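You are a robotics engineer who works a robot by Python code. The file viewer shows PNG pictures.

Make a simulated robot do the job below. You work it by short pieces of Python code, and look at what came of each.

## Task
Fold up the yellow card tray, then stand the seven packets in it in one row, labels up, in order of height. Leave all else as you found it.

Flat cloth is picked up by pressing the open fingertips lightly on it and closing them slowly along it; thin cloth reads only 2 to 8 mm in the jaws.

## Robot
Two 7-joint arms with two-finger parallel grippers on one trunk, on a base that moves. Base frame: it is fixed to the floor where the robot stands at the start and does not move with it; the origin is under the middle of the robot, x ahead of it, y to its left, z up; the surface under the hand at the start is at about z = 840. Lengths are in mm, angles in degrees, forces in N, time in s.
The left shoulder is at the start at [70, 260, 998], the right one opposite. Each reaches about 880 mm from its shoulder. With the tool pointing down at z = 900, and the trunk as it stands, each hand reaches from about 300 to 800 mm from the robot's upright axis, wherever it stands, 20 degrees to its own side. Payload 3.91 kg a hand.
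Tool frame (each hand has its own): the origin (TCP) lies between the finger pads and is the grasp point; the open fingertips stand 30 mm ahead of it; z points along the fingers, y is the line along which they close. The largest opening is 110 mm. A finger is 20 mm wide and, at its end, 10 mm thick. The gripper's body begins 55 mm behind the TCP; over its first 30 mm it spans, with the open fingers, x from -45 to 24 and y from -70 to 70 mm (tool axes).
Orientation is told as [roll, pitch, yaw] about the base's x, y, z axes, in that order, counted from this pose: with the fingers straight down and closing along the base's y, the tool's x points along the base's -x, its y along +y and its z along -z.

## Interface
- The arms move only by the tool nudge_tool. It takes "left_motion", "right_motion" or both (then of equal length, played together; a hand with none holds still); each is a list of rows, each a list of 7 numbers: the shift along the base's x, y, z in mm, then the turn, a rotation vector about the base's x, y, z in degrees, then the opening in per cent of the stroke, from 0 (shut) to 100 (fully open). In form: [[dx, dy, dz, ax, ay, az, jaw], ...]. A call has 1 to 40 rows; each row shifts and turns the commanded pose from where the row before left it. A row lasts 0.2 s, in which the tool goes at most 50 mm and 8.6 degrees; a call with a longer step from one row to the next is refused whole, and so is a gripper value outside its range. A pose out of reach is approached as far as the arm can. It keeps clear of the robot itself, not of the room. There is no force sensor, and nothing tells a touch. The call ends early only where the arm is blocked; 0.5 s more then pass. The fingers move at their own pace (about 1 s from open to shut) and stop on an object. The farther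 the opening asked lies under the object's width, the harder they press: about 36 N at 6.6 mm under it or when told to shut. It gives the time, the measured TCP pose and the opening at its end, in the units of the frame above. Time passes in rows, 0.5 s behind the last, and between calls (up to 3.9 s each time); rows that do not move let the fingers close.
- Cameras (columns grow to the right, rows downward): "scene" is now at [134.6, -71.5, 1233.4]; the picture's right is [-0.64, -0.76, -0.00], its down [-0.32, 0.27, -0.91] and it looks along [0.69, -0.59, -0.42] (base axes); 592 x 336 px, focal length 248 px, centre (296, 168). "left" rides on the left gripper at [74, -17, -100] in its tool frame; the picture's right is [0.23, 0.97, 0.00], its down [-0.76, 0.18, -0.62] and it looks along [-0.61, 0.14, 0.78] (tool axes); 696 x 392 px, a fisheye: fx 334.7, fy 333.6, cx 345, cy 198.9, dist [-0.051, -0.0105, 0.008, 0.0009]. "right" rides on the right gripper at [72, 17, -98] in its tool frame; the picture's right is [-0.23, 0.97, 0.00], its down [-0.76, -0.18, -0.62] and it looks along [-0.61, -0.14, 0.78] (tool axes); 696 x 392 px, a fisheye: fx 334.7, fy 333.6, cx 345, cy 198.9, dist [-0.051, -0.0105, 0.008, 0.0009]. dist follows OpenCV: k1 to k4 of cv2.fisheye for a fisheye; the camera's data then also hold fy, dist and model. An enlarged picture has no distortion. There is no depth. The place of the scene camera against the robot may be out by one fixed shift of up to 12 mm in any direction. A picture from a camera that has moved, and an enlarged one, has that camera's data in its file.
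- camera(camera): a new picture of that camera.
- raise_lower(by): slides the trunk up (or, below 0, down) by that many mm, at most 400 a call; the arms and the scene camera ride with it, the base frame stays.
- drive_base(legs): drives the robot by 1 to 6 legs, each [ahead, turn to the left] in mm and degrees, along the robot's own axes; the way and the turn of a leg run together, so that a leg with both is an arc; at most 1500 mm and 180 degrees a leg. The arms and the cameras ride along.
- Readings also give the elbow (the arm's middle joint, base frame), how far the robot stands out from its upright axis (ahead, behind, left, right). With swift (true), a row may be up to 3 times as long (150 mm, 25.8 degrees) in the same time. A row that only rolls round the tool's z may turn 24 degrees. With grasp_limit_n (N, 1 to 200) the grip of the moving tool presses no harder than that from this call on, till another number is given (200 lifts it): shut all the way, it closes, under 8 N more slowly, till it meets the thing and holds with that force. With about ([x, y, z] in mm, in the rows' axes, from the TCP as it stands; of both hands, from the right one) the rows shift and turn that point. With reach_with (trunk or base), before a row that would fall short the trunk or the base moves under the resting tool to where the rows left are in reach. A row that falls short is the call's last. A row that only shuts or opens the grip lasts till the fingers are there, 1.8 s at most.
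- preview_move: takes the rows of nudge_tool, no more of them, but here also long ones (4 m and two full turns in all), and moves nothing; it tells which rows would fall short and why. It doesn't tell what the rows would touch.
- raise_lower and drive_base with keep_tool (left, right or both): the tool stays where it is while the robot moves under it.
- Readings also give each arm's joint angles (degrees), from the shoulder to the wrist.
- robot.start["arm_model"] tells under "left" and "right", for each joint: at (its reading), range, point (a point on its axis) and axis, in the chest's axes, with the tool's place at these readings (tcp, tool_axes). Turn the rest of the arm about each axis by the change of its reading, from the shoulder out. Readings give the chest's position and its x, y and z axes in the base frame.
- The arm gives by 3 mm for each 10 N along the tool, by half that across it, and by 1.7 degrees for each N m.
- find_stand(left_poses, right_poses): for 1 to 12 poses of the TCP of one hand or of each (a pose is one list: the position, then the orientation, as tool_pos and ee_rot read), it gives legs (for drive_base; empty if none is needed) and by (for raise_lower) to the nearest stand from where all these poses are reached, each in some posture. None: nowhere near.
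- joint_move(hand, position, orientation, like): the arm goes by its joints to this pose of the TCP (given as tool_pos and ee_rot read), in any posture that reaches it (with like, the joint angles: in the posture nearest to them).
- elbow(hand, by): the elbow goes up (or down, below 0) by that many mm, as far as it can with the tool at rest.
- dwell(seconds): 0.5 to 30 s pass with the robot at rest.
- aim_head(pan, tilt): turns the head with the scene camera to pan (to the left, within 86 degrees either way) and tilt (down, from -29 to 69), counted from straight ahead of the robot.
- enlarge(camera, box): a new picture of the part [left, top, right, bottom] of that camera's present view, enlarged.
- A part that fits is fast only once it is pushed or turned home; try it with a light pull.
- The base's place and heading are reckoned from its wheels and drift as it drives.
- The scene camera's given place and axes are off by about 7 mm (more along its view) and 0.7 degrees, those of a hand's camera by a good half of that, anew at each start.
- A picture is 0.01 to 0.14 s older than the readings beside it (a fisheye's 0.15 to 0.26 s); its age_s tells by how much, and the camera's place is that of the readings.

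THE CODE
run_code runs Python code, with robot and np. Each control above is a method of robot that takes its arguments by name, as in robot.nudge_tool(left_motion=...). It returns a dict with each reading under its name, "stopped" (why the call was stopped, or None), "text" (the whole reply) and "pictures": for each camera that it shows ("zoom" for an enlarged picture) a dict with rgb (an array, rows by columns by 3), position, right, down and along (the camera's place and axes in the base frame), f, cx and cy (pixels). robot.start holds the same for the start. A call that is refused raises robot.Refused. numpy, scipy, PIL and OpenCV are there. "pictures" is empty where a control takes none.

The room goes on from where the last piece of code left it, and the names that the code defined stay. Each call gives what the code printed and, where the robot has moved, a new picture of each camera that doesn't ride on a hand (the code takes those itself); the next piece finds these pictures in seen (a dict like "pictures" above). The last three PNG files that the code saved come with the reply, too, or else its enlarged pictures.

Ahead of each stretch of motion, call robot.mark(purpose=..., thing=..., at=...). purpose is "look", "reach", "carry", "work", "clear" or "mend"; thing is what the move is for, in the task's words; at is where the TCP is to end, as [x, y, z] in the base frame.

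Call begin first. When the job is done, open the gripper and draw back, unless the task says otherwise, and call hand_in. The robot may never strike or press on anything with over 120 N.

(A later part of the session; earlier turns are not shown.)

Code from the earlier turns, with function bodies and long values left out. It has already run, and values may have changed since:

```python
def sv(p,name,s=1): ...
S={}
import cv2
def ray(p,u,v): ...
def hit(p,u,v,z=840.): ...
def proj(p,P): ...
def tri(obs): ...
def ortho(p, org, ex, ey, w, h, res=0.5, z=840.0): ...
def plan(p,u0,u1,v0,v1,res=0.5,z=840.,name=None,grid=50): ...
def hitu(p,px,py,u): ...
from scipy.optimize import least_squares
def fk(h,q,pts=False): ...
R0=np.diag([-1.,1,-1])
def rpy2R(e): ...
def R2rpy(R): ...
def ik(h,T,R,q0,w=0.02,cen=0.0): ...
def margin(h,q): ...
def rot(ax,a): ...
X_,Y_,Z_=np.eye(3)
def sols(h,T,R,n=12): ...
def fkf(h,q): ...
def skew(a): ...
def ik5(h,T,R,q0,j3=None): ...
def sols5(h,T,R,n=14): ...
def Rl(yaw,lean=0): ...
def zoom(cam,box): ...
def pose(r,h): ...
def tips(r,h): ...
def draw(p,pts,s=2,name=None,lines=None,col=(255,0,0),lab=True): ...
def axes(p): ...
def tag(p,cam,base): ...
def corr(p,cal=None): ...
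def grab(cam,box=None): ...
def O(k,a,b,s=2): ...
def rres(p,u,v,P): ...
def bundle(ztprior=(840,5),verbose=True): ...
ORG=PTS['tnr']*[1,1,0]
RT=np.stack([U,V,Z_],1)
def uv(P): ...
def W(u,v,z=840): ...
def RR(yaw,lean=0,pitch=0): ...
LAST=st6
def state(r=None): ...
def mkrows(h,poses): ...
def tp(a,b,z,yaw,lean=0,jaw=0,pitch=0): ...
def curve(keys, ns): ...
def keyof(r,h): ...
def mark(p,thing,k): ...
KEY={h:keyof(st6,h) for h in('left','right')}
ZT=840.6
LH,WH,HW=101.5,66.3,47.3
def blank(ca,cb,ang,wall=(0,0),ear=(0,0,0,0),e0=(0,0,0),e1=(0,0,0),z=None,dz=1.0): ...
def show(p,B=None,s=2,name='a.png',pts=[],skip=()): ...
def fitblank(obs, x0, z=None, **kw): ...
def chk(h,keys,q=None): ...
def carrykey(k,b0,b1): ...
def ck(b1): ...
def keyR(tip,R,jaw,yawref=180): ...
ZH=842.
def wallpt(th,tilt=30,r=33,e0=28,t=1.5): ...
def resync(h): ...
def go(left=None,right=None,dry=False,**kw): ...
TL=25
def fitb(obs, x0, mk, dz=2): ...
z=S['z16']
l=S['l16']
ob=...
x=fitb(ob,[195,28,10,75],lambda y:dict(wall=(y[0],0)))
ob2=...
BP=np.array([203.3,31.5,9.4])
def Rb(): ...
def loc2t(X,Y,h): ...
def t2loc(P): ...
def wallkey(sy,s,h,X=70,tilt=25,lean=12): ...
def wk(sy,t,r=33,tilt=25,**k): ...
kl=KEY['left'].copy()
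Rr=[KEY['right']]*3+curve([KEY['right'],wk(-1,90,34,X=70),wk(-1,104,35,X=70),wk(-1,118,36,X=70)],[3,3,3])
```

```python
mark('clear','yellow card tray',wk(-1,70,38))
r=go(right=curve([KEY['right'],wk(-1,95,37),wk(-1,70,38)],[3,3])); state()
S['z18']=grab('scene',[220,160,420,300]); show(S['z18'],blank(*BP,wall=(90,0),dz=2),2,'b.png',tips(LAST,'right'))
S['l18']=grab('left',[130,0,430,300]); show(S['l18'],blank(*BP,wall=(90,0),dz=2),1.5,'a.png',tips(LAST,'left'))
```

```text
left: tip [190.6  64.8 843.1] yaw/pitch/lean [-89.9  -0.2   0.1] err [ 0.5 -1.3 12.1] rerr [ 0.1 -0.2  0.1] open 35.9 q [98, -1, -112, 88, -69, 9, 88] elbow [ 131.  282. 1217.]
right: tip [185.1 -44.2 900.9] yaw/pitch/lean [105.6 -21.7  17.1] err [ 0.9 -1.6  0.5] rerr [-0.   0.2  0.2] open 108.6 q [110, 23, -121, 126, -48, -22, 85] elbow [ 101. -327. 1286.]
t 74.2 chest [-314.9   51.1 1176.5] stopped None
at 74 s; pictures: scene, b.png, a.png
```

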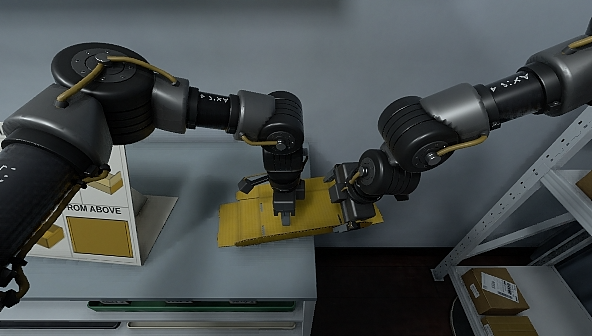

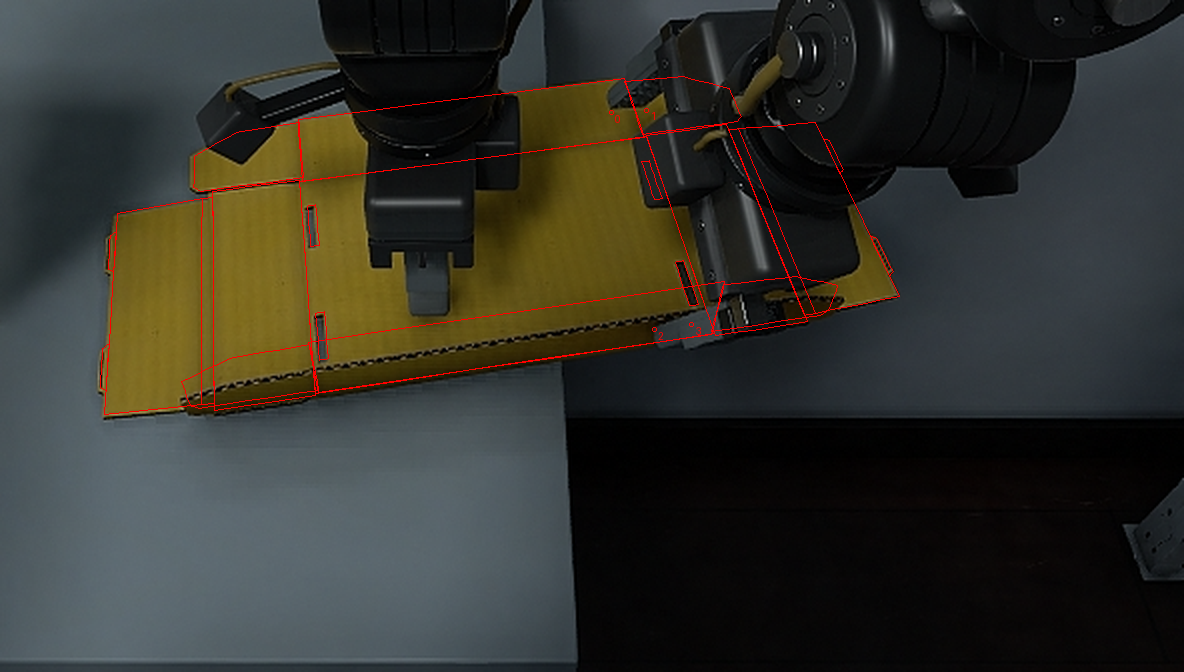

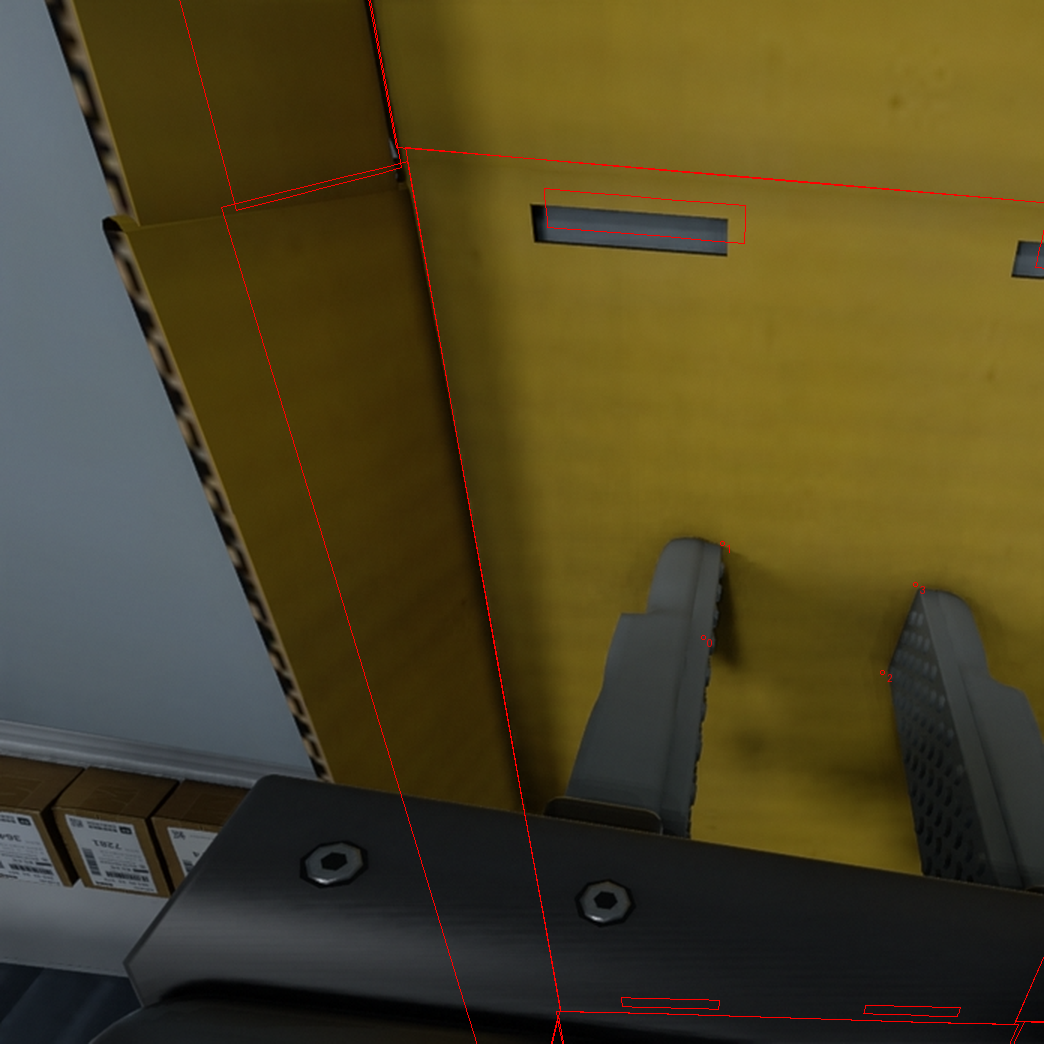

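```python
mark('clear','yellow card tray',wk(-1,30,38))
r=go(right=curve([KEY['right'],wk(-1,50,38),wk(-1,30,38)],[3,3])); state()
S['z19']=grab('scene',[220,160,420,300]); show(S['z19'],blank(*BP,wall=(60,0),dz=2),2,'b.png',tips(LAST,'right'))
S['l19']=grab('left',[130,0,430,300]); show(S['l19'],blank(*BP,wall=(60,0),dz=2),1.5,'a.png',tips(LAST,'left'))
```

```text
left: tip [190.6  64.6 843.1] yaw/pitch/lean [-89.9  -0.2   0.1] err [ 0.5 -1.4 12.1] rerr [ 0.1 -0.2  0.1] open 35.9 q [98, -1, -111, 88, -69, 9, 88] elbow [ 131.  282. 1217.]
right: tip [165.5 -46.7 870.3] yaw/pitch/lean [105.7 -22.   17.3] err [ 0.1 -1.1  0.3] rerr [ 0.1 -0.1  0.3] open 108.1 q [107, 22, -124, 129, -47, -29, 86] elbow [ 110. -320. 1259.]
t 75.9 chest [-315.9   51.  1174.7] stopped None
at 76 s; pictures: scene, b.png, a.png
```

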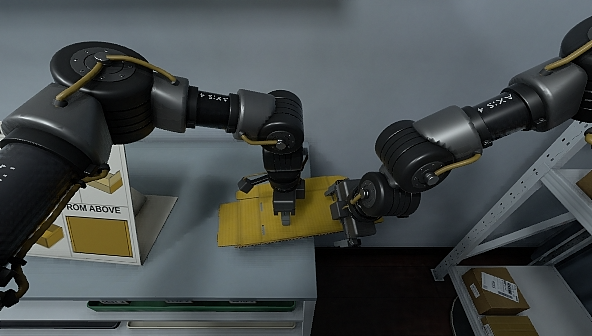

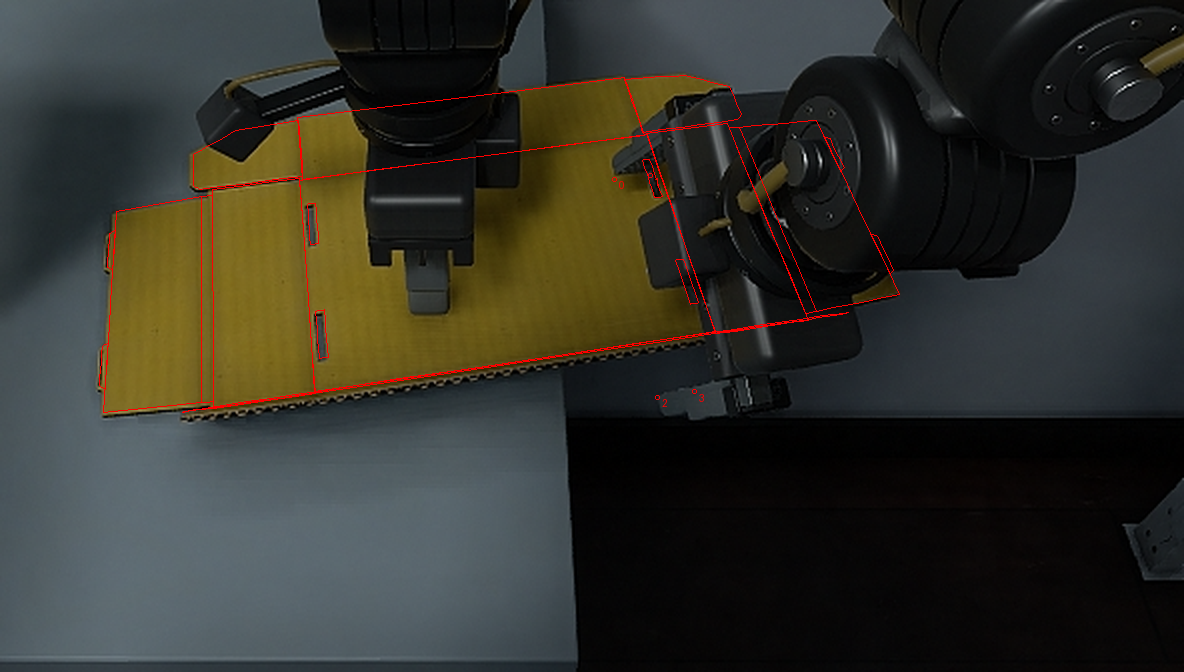

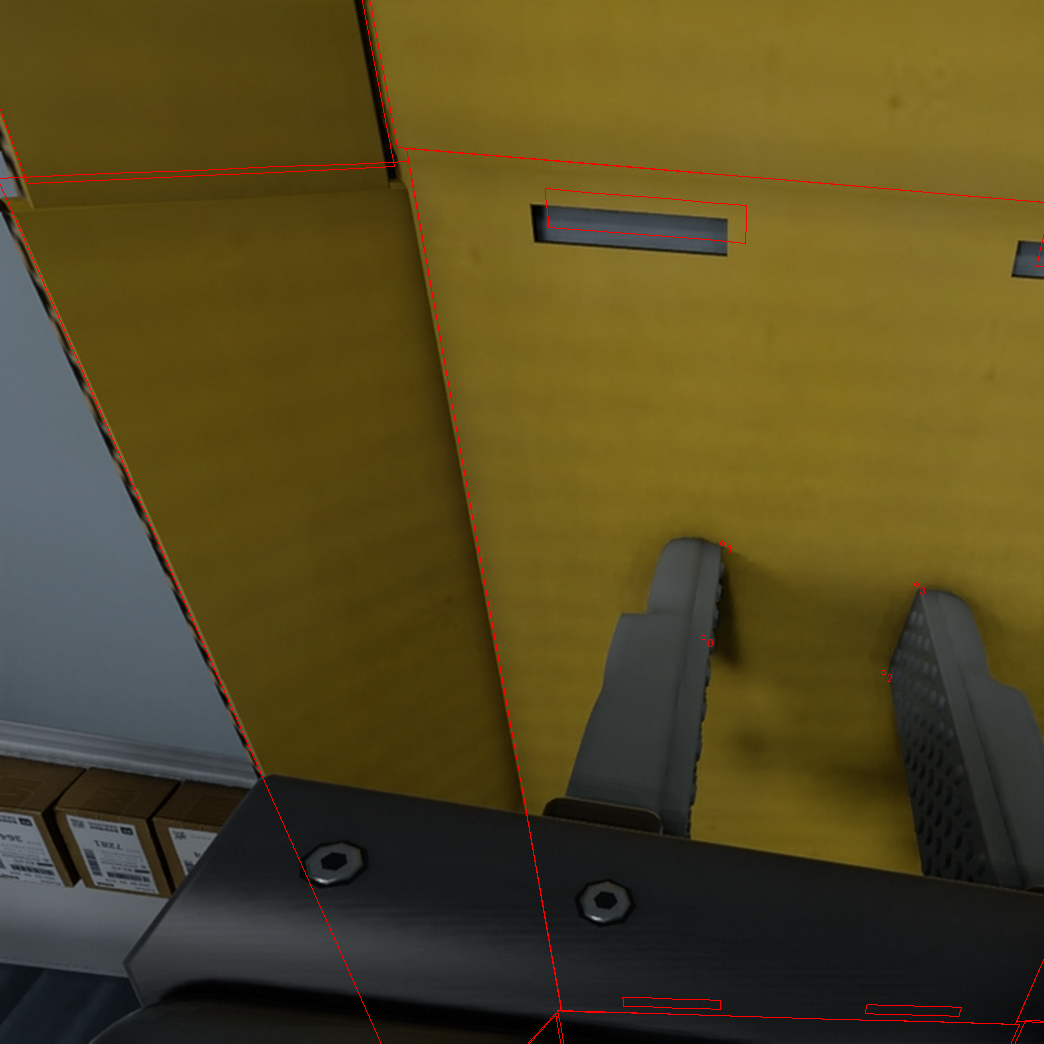

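```python
def holdkey(X,Y,z,yaw,jaw): p=loc2t(X,Y,0); return np.array([p[0],p[1],z,yaw+BP[2],0,jaw,0.])
mark('work','yellow card tray',holdkey(-37,0,833,180,80))
k=KEY['left'].copy(); k1=k.copy(); k1[2]=852
L=curve([k,k1,holdkey(-37,0,856,190,75),holdkey(-37,0,850,180,80),holdkey(-37,0,833,180,80)],[3,11,3,4])
Rr=curve([KEY['right'],wk(-1,35,38,X=75,lean=24)],[6])
r=go(left=L,right=Rr); state()
mark('work','yellow card tray',wk(-1,150,36,X=75,lean=24))
r=go(right=[wk(-1,t,36,X=75,lean=24) for t in np.linspace(45,150,12)]); state()
S['z20']=grab('scene',[220,160,420,300]); show(S['z20'],blank(*BP,wall=(150,0),dz=2),2,'b.png',tips(LAST,'right'))
S['r20']=grab('right',[200,0,600,300]); show(S['r20'],blank(*BP,wall=(150,0),dz=2),1.5,'a.png',tips(LAST,'right'))
```

```text
left rows 21 max step 9.0 max turn 8.7
left: tip [196.7  67.2 842.9] yaw/pitch/lean [-170.7   -0.2    0.1] err [-0.7 -0.8  9.9] rerr [ 0.1 -0.2 -0.1] open 87.5 q [104, -4, -123, 89, -56, 15, 12] elbow [ 123.  265. 1253.]
right: tip [167.  -51.9 875.2] yaw/pitch/lean [110.  -18.5  29.6] err [-0.8 -1.6  0.2] rerr [ 0.2 -0.3  0.2] open 108.1 q [101, 36, -121, 127, -34, -24, 64] elbow [  83. -404. 1224.]
t 80.6 chest [-314.4   50.3 1177.7] stopped None
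left: tip [197.1  67.1 842.9] yaw/pitch/lean [-170.4   -0.5   -0. ] err [-0.5 -0.9  9.9] rerr [-0.  -0.5  0.2] open 87.5 q [104, -4, -123, 88, -56, 14, 12] elbow [ 120.  266. 1253.]
right: tip [224.3 -44.  890.9] yaw/pitch/lean [109.3 -16.7  28.9] err [-4.2 -3.8  6.7] rerr [-0.3  1.6  0.5] open 108.7 q [102, 33, -119, 115, -35, -11, 62] elbow [  92. -387. 1234.]
t 83.4 chest [-316.6   50.6 1178.1] stopped None
at 84 s; pictures: scene, b.png, a.png
```

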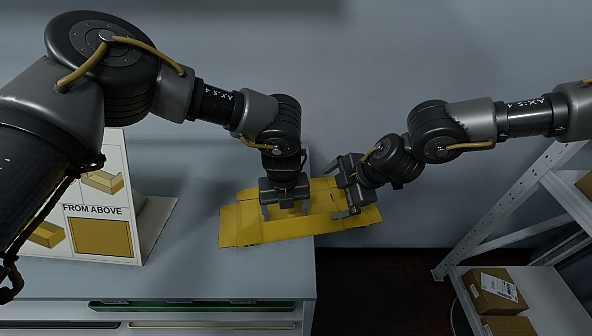

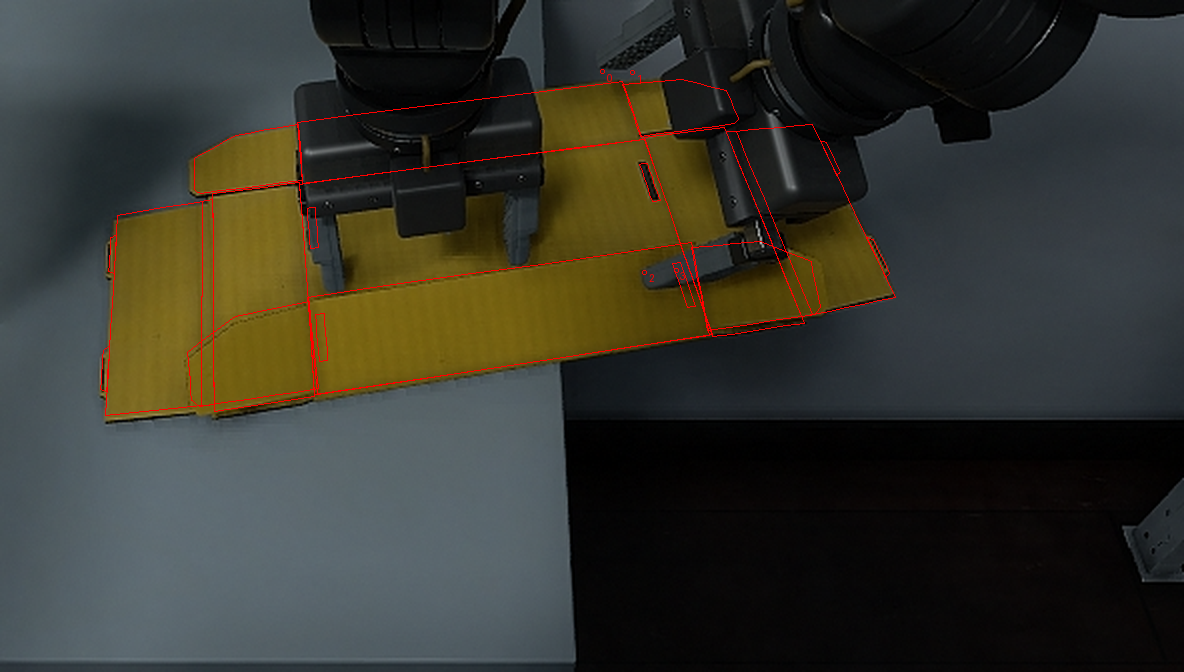

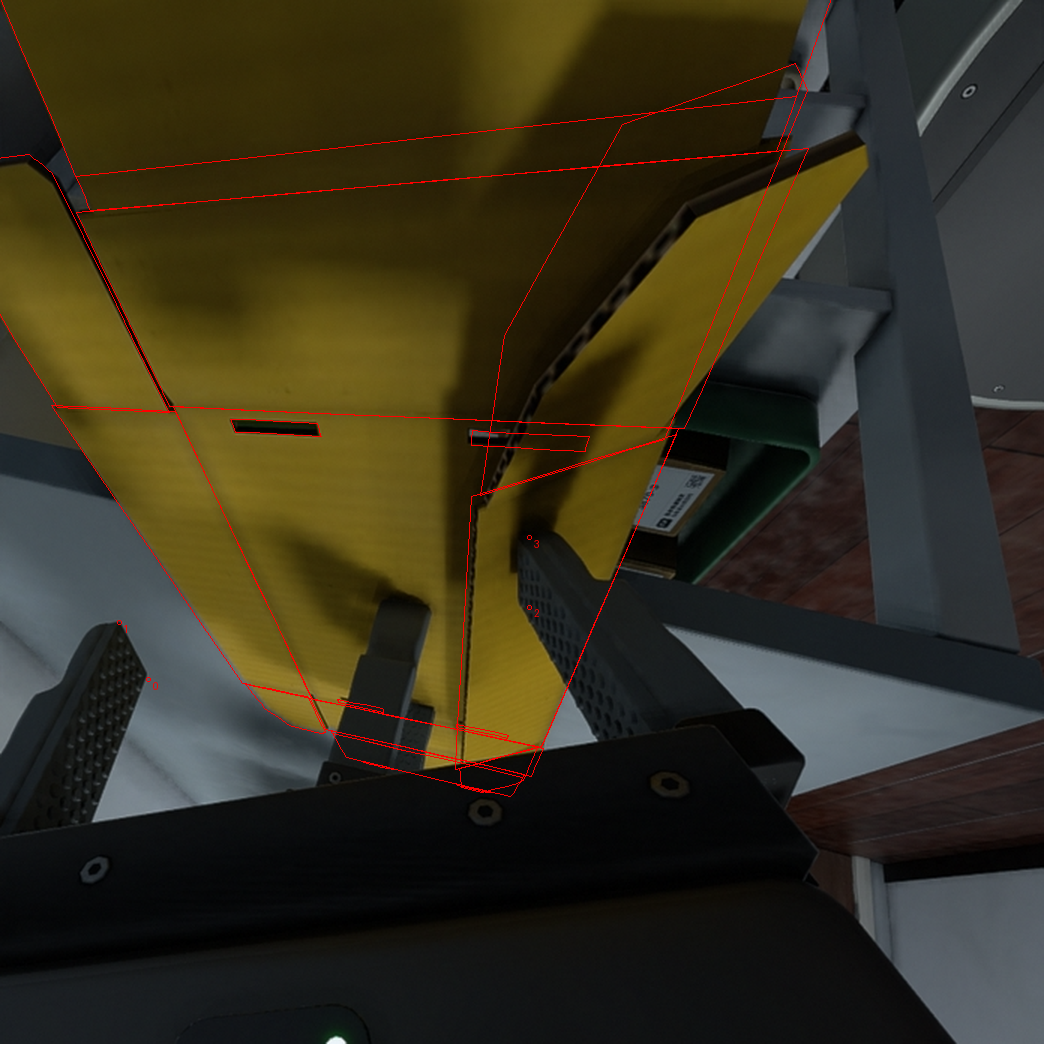

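```python
z=S['z20']; p=S['r20']
ob=[(p,478/1.5,508/1.5,'wall0',2),(p,232/1.5,420/1.5,'slot11',2),(p,320/1.5,436/1.5,'slot11',0),(p,690/1.5,205/1.5,'ear0',3),(p,853/1.5,132/1.5,'ear0',2),(p,535/1.5,380/1.5,'ear0',4),(z,106/2,419/2,'end12',3),(z,310/2,300/2,'wall0',3)]
x=fitb(ob,[*BP,145,-10],lambda y:dict(wall=(y[0],0),ear=(y[1],0,0,0)))
show(p,blank(*x[:3],wall=(x[3],0),ear=(x[4],0,0,0),dz=2),1.5,'a.png')
S['l20']=grab('left'); show(S['l20'],None,2,'c.png')
S['z20b']=grab('scene',[315,185,395,240]); show(S['z20b'],None,2,'b.png')
print(t2loc(uv(tips(LAST,'right')[2])),t2loc(uv(tips(LAST,'right')[3])))
```

```text
blank [202.8  31.5   9.9 145.4 -14.8] max res 1.6
[ 69.3 -43.2  31.1] [ 87.5 -39.8  23.7]
at 84 s; pictures: a.png, c.png, b.png
```

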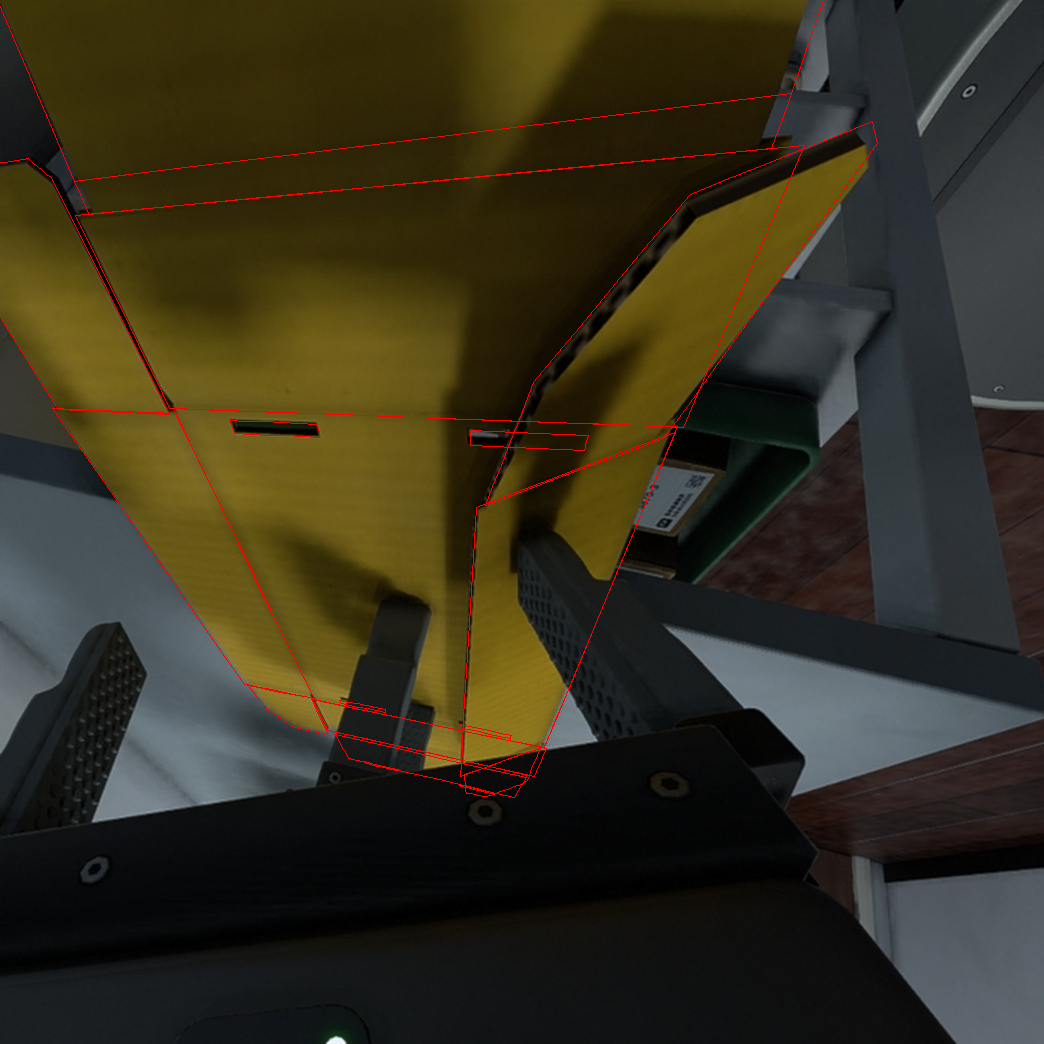

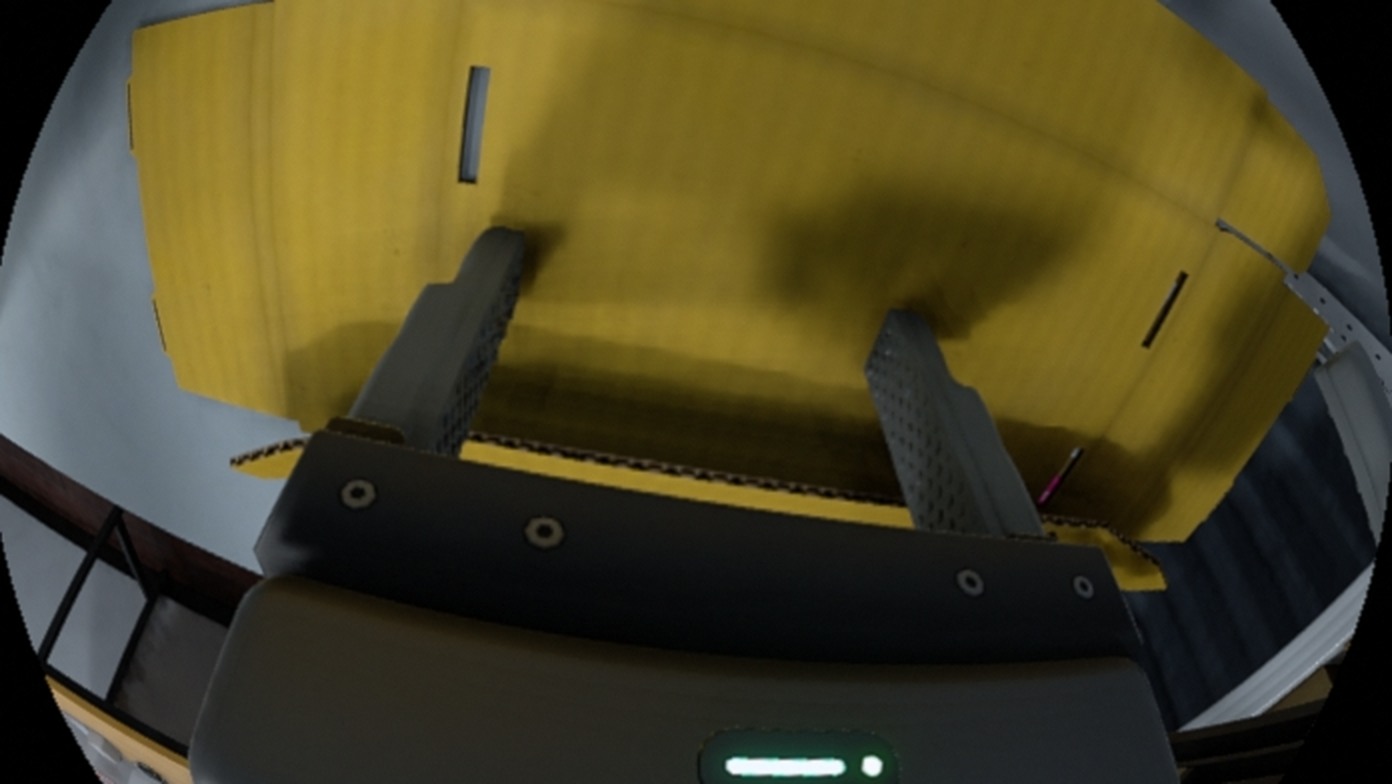

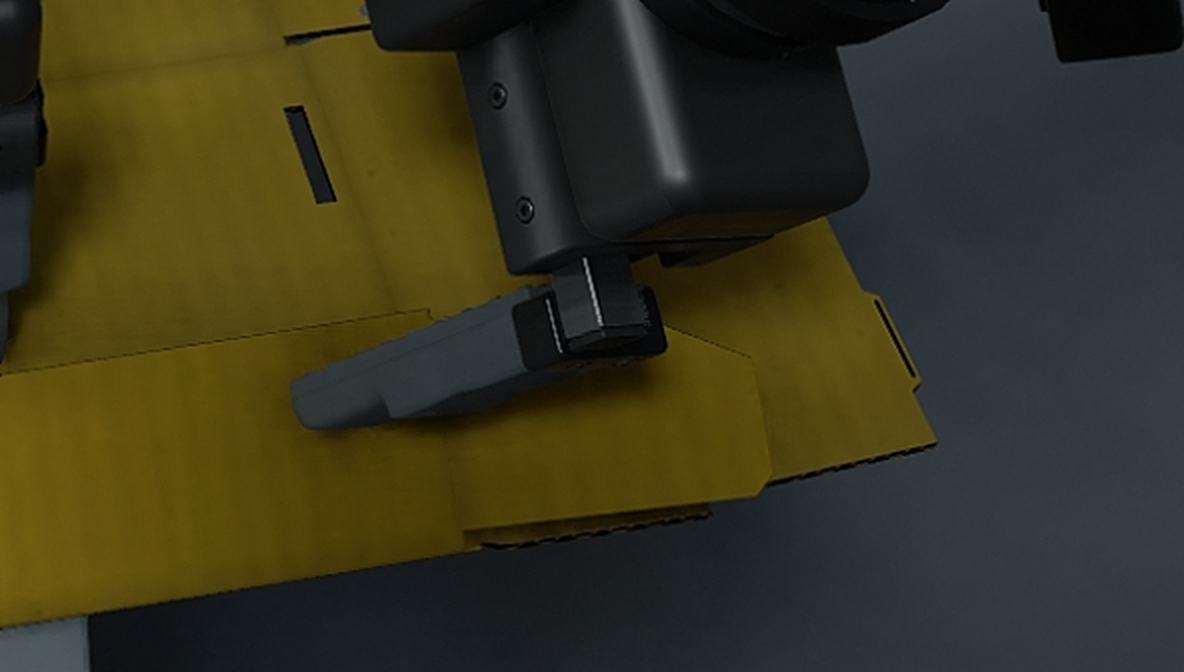

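```python
mark('clear','yellow card tray',wk(-1,58,42,X=75,lean=24))
r=go(right=[wk(-1,t,rr,X=75,lean=24) for t,rr in zip(np.linspace(138,58,7),np.linspace(37,42,7))]); state()
S['z21']=grab('scene',[220,160,420,300]); show(S['z21'],blank(*BP,wall=(80,0),dz=2),2,'b.png',tips(LAST,'right'))
S['r21']=grab('right',[200,0,600,300]); show(S['r21'],blank(*BP,wall=(80,0),dz=2),1.5,'a.png',tips(LAST,'right'))
```

```text
left: tip [197.2  67.3 842.9] yaw/pitch/lean [-170.2   -0.3    0.1] err [-0.2 -0.7  9.9] rerr [ 0.1 -0.3  0.4] open 87.5 q [104, -4, -123, 89, -56, 15, 12] elbow [ 122.  265. 1255.]
right: tip [176.8 -51.1 898.9] yaw/pitch/lean [109.7 -18.2  29.2] err [ 0.3 -2.1  1.4] rerr [-0.1  0.1  0.1] open 108.2 q [104, 36, -120, 127, -36, -20, 67] elbow [  82. -404. 1241.]
t 86.5 chest [-314.3   51.3 1177.8] stopped None
at 87 s; pictures: scene, b.png, a.png
```

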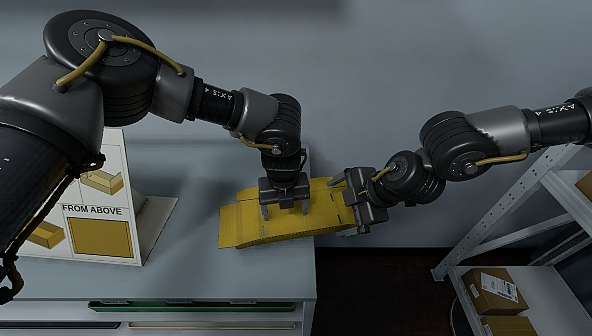

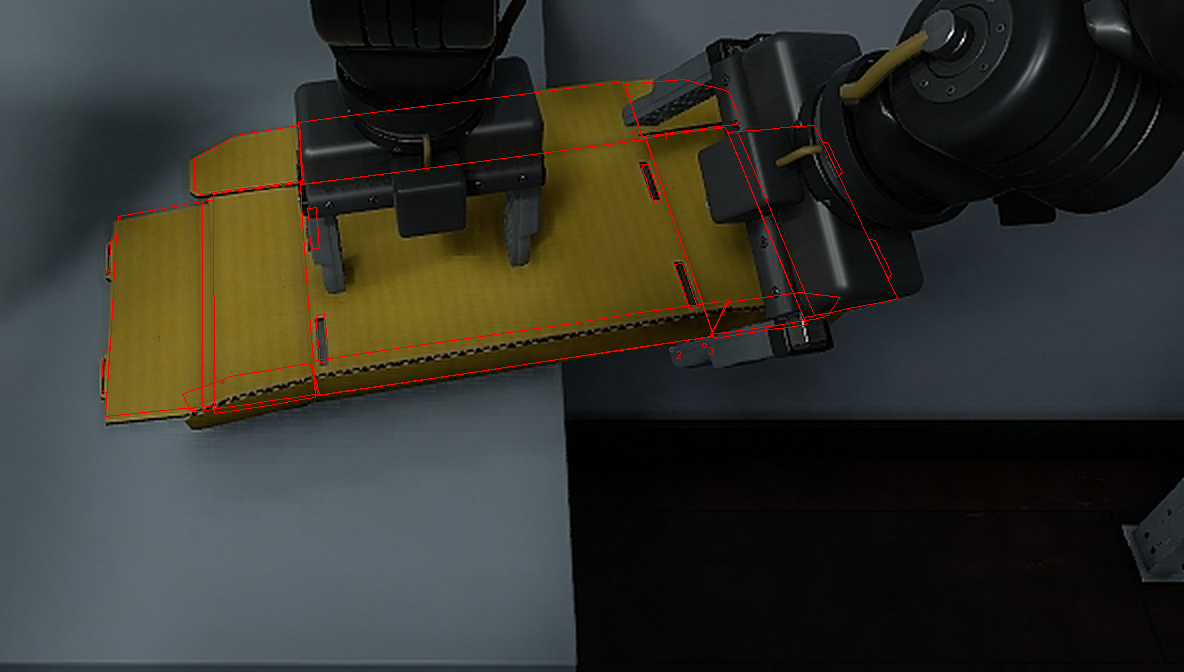

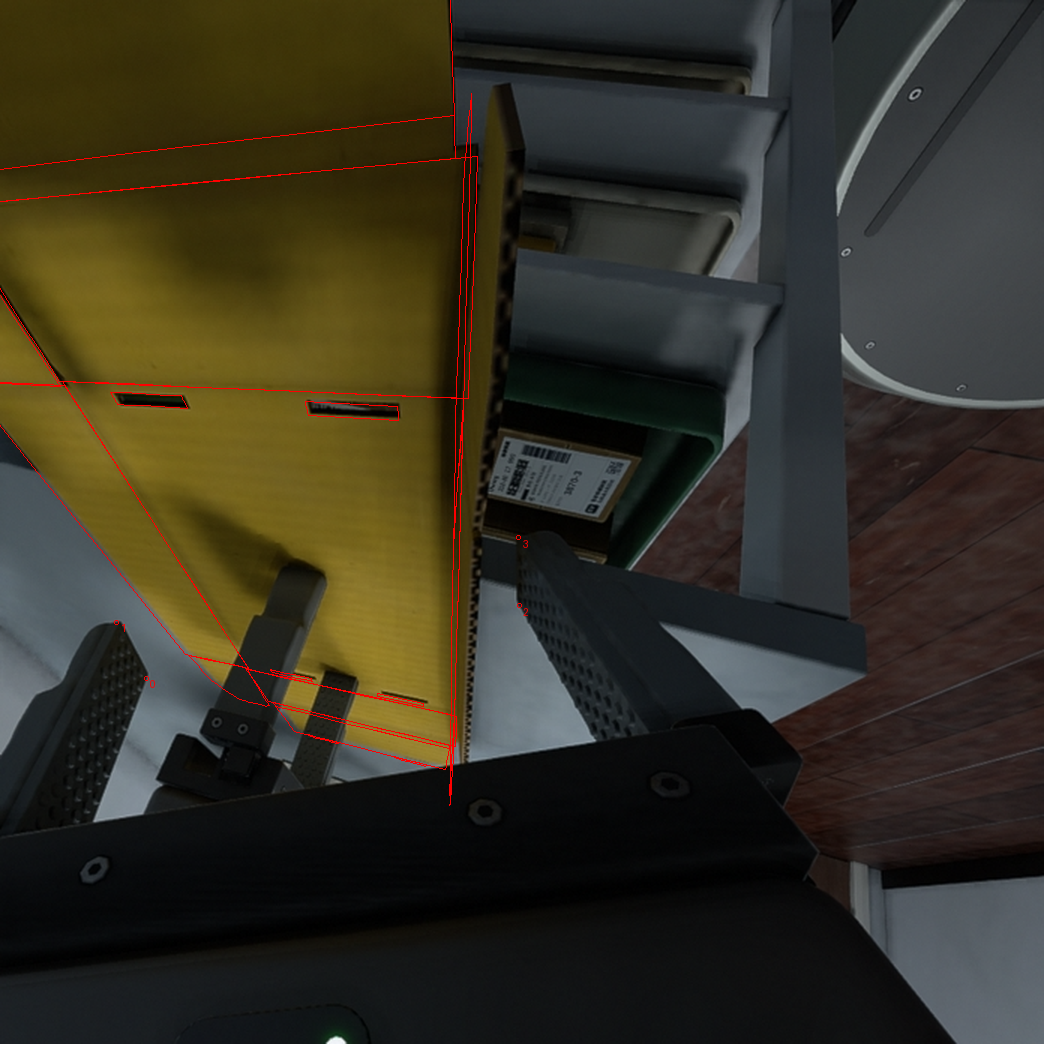

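```python
BP=np.array([202.8,31.3,9.6])
def ck2(X,Y,h,yaw=90,lean=0,tilt=0,jaw=0):
    R=Rb()@rot(Y_,tilt)@rot(X_,lean)@rot(Z_,yaw)@R0
    return keyR(loc2t(X,Y,h),R,jaw,yaw)
print(t2loc(KEY['right'][:3]))
mark('reach','yellow card tray',wallkey(1,41,-34,X=72,lean=18))
Rr=curve([KEY['right'],ck2(85,-38,92,90,22,-20,100),ck2(85,35,80,90,20,12,100),wallkey(1,60,10,X=78,lean=18),wallkey(1,41,-34,X=72,lean=18)],[3,6,5,4])
go(right=Rr+[wk(1,t,36,X=72,lean=18) for t in np.linspace(0,146,17)],dry=True)
r=go(right=Rr); state()
S['z22']=grab('scene',[220,140,420,280]); show(S['z22'],blank(*BP,wall=(73,0),ear=(-7,0,-7,0),dz=2),2,'b.png',tips(LAST,'right'))
S['r22']=grab('right',[100,0,500,300]); show(S['r22'],blank(*BP,wall=(73,0),ear=(-7,0,-7,0),dz=2),1.5,'a.png',tips(LAST,'right'))
```

```text
[ 74.7 -39.3  55.5]
right rows 35 max step 19.0 max turn 6.5
right hand would fall short: row 13, 14 (row 13: joint 3 at its end (1 is at the shoulder); short by 4.0 mm and 1.0 degrees; another posture of the arm reaches the last pose; with reach_with the robot looks for a place from which the rows are in reach)
Traceback (most recent call last):
  File "code39", line 9, in <module>
    r=go(right=Rr); state()
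  File "code29", line 15, in go
    if 'every row is in reach' not in t: raise RuntimeError(t)
                                         ^^^^^^^^^^^^^^^^^^^^^
RuntimeError: right hand would fall short: row 13, 14 (row 13: joint 3 at its end (1 is at the shoulder); short by 4.0 mm and 1.0 degrees; another posture of the arm reaches the last pose; with reach_with the robot looks for a place from which the rows are in reach)
at 87 s; pictures: scene
```

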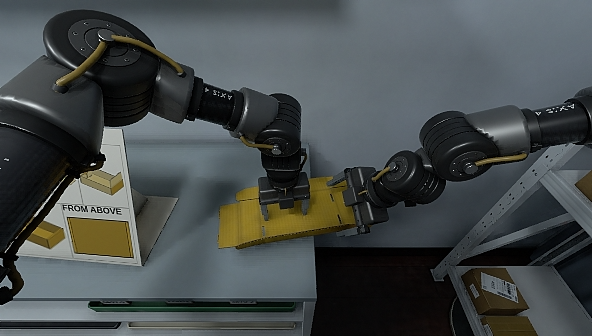

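```python
for tl,ln in [(25,24),(22,18),(22,24)]:
    Rr=curve([KEY['right'],ck2(85,-38,92,90,24,-20,100),ck2(85,30,80,90,24,8,100),wallkey(1,57,8,X=78,lean=ln+2,tilt=tl-3),wallkey(1,42,-34,X=70,lean=ln,tilt=tl)],[3,6,5,4])
    print(tl,ln); go(right=Rr+[wk(1,t,36,X=70,lean=ln,tilt=tl) for t in np.linspace(0,146,17)],dry=True)
chk('right',[Rr[12],Rr[-1],wk(1,60,36,X=70,lean=ln,tilt=tl)])
```

```text
25 24
right rows 35 max step 17.8 max turn 5.6
every row is in reach
22 18
right rows 35 max step 17.8 max turn 5.6
every row is in reach
22 24
right rows 35 max step 17.8 max turn 5.6
every row is in reach
  r [283, -36, 880, 91, 24, 100, 20] q [97, 7, -123, 52, -62, 55, 47] e 0.0 m 22.0 elbow [ 138. -222. 1205.] wrist [ 359. -121. 1068.]
  r [271, -28, 829, 90, 22, 100, 24] q [91, 1, -130, 43, -60, 61, 46] e 0.0 m 17.0 elbow [ 138. -184. 1166.] wrist [ 360. -104. 1015.]
  r [249, -32, 891, 90, 22, 100, 24] q [99, 9, -122, 60, -62, 54, 53] e 0.0 m 22.0 elbow [ 136. -233. 1221.] wrist [ 339. -108. 1077.]
at 87 s; pictures: scene
```

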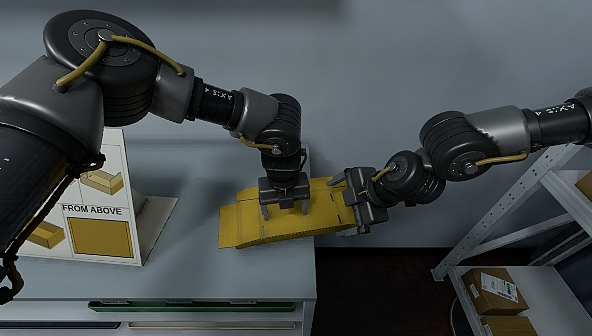

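```python
def handpts(k,op=None):
    T,R,j=tp(*k); o=(j*1.1 if op is None else op)/2; P=[]
    for sg in(-1,1):
        for z in np.linspace(-55,30,18):
            th=10 if z>3 else 15
            for x in(-10,0,10):
                for y in(o,o+th): P.append((x,sg*y,z))
    for x in np.linspace(-24,24,5):
        for y in np.linspace(-70,70,15): P+= [(x,y,-55),(x,y,-110)]
    for y in(-18,0,18): P+=[(-45,y,-58),(-45,y,-100)]
    return T+np.array(P)@R.T
def pdist(P,poly):
    o=poly[0]; e1=poly[1]-o; e1/=np.linalg.norm(e1); n=np.cross(e1,poly[-1]-o); n/=np.linalg.norm(n); e2=np.cross(n,e1)
    q=np.stack([(P-o)@e1,(P-o)@e2],1); c=np.stack([(poly-o)@e1,(poly-o)@e2],1).astype(np.float32)
    d=np.array([max(0,-cv2.pointPolygonTest(c,(float(a),float(b)),True)) for a,b in q])
    return np.hypot(d,(P-o)@n).min()
def clear(keys,B,sub=1):
    out=[]
    for k in keys:
        P=handpts(k); D={n:pdist(P,v) for n,v in B.items() if not n.startswith(('slot','tab'))}
        Q=(P-ORG)@RT; D['table']=np.sqrt(np.minimum(Q[:,1],0)**2+np.maximum(Q[:,2]-ZT,0)**2).min()
        n=min(D,key=D.get); out.append(f'{n}:{D[n]:.0f}')
    print(' '.join(out))
tl,ln=25,24
Rr=curve([KEY['right'],ck2(85,-38,92,90,24,-20,100),ck2(85,30,80,90,24,8,100),wallkey(1,59,8,X=78,lean=ln+2,tilt=tl-3),wallkey(1,42,-32,X=71,lean=ln,tilt=tl)],[3,6,5,4])
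clear(Rr,blank(*BP,wall=(73,0),ear=(-7,0,-7,0)))
r=go(right=Rr); state()
S['z22']=grab('scene',[220,140,420,280]); show(S['z22'],blank(*BP,wall=(73,0),ear=(-7,0,-7,0),dz=2),2,'b.png',tips(LAST,'right'))
S['r22']=grab('right',[100,0,500,300]); show(S['r22'],blank(*BP,wall=(73,0),ear=(-7,0,-7,0),dz=2),1.5,'a.png',tips(LAST,'right'))
```

```text
wall0:8 wall0:19 wall0:26 wall0:27 wall0:28 wall0:32 wall0:41 wall0:51 wall0:60 wall1:57 wall1:44 wall1:30 wall1:18 wall1:11 wall1:11 table:11 table:10 wall1:9
left: tip [197.1  67.2 842.9] yaw/pitch/lean [-170.3   -0.3    0.1] err [-0.3 -0.8  9.9] rerr [ 0.  -0.3  0.3] open 87.5 q [105, -4, -124, 89, -55, 15, 13] elbow [ 120.  263. 1262.]
right: tip [273.8 -28.7 834.7] yaw/pitch/lean [89.1 27.  22.4] err [1.7 0.2 1.3] rerr [0.4 0.2 0.3] open 108.2 q [93, -1, -141, 43, -46, 72, 57] elbow [ 138. -176. 1175.]
t 90.5 chest [-315.2   51.  1176.2] stopped None
at 91 s; pictures: scene, b.png, a.png
```

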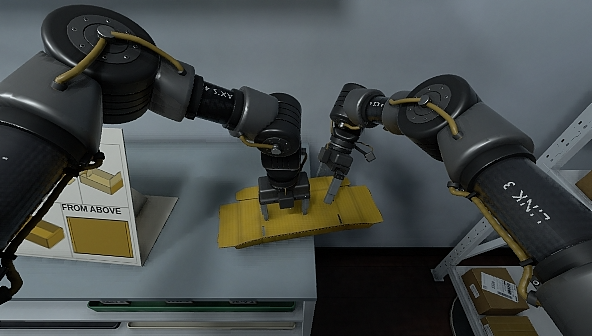

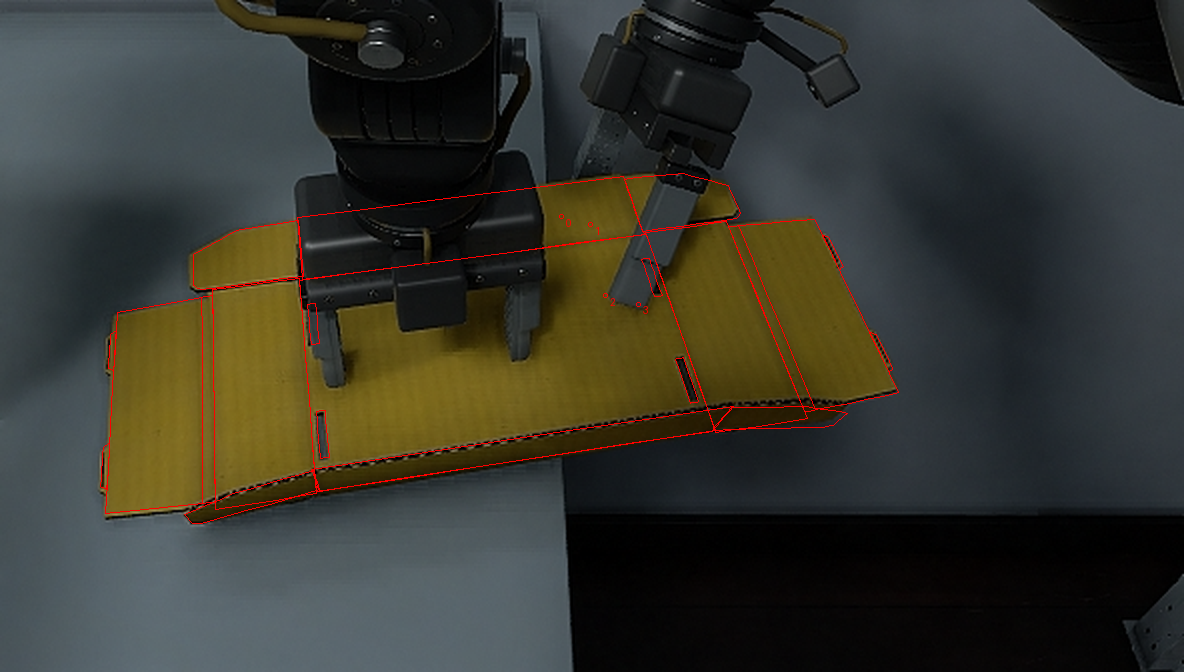

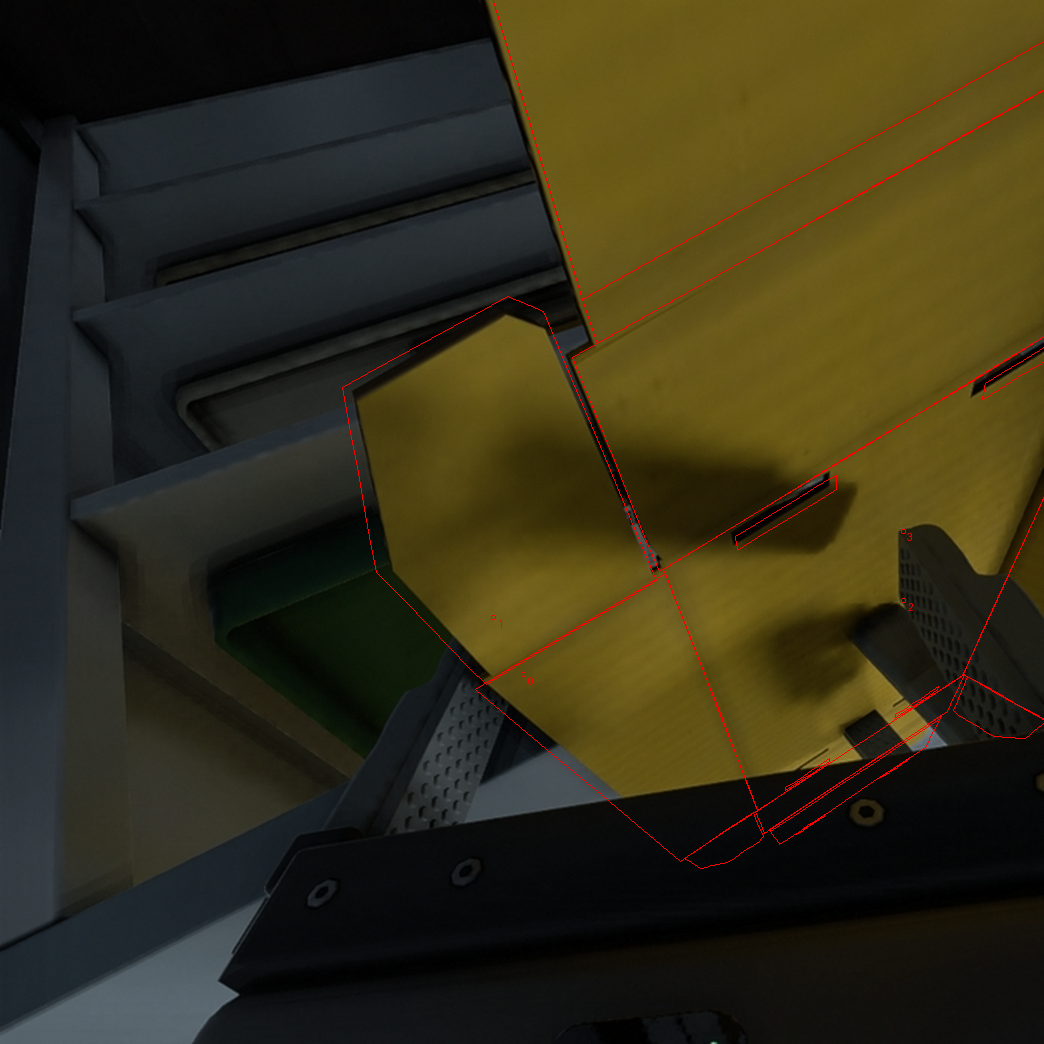

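```python
mark('work','yellow card tray',wk(1,149,36,X=73,lean=24))
Rr=curve([KEY['right'],wk(1,0,36,X=71,lean=24)],[2])+[wk(1,t,36,X=71+3*t/149,lean=24) for t in np.linspace(0,149,17)[1:]]
r=go(right=Rr); state()
S['z23']=grab('scene',[220,140,420,280]); show(S['z23'],blank(*BP,wall=(73,143),ear=(-7,-10,-7,-10),dz=2),2,'a.png',tips(LAST,'right'))
mark('clear','yellow card tray',wk(1,58,42,X=75,lean=24))
r=go(right=[wk(1,t,rr,X=75,lean=24) for t,rr in zip(np.linspace(138,58,7),np.linspace(37,42,7))]); state()
S['z24']=grab('scene',[220,140,420,280]); show(S['z24'],blank(*BP,wall=(73,73),ear=(-7,-7,-7,-7),dz=2),2,'b.png',tips(LAST,'right'))
```

```text
left: tip [195.8  67.6 841.4] yaw/pitch/lean [-171.6   -0.2    0.1] err [-1.5 -0.5  8.4] rerr [ 0.1 -0.2 -1. ] open 87.5 q [105, -5, -124, 89, -55, 16, 12] elbow [ 119.  262. 1255.]
right: tip [206.  -42.2 890.9] yaw/pitch/lean [89.5 25.7 22.6] err [3.9 1.5 6. ] rerr [ 0.8 -1.1  0.1] open 108.2 q [101, 16, -122, 76, -55, 50, 63] elbow [ 127. -280. 1233.]
t 94.6 chest [-315.7   50.8 1176.2] stopped None
left: tip [195.9  67.7 841.4] yaw/pitch/lean [-171.5   -0.2    0.1] err [-1.5 -0.4  8.4] rerr [ 0.1 -0.2 -0.9] open 87.5 q [105, -5, -124, 89, -55, 16, 12] elbow [ 119.  262. 1255.]
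right: tip [254.8 -36.4 897.9] yaw/pitch/lean [89.2 27.  22.3] err [ 0.7 -0.4  0.2] rerr [0.3 0.2 0.4] open 108.2 q [101, 5, -133, 56, -54, 66, 56] elbow [ 133. -215. 1233.]
t 96.7 chest [-315.4   50.8 1176.2] stopped None
at 97 s; pictures: scene, a.png, b.png
```

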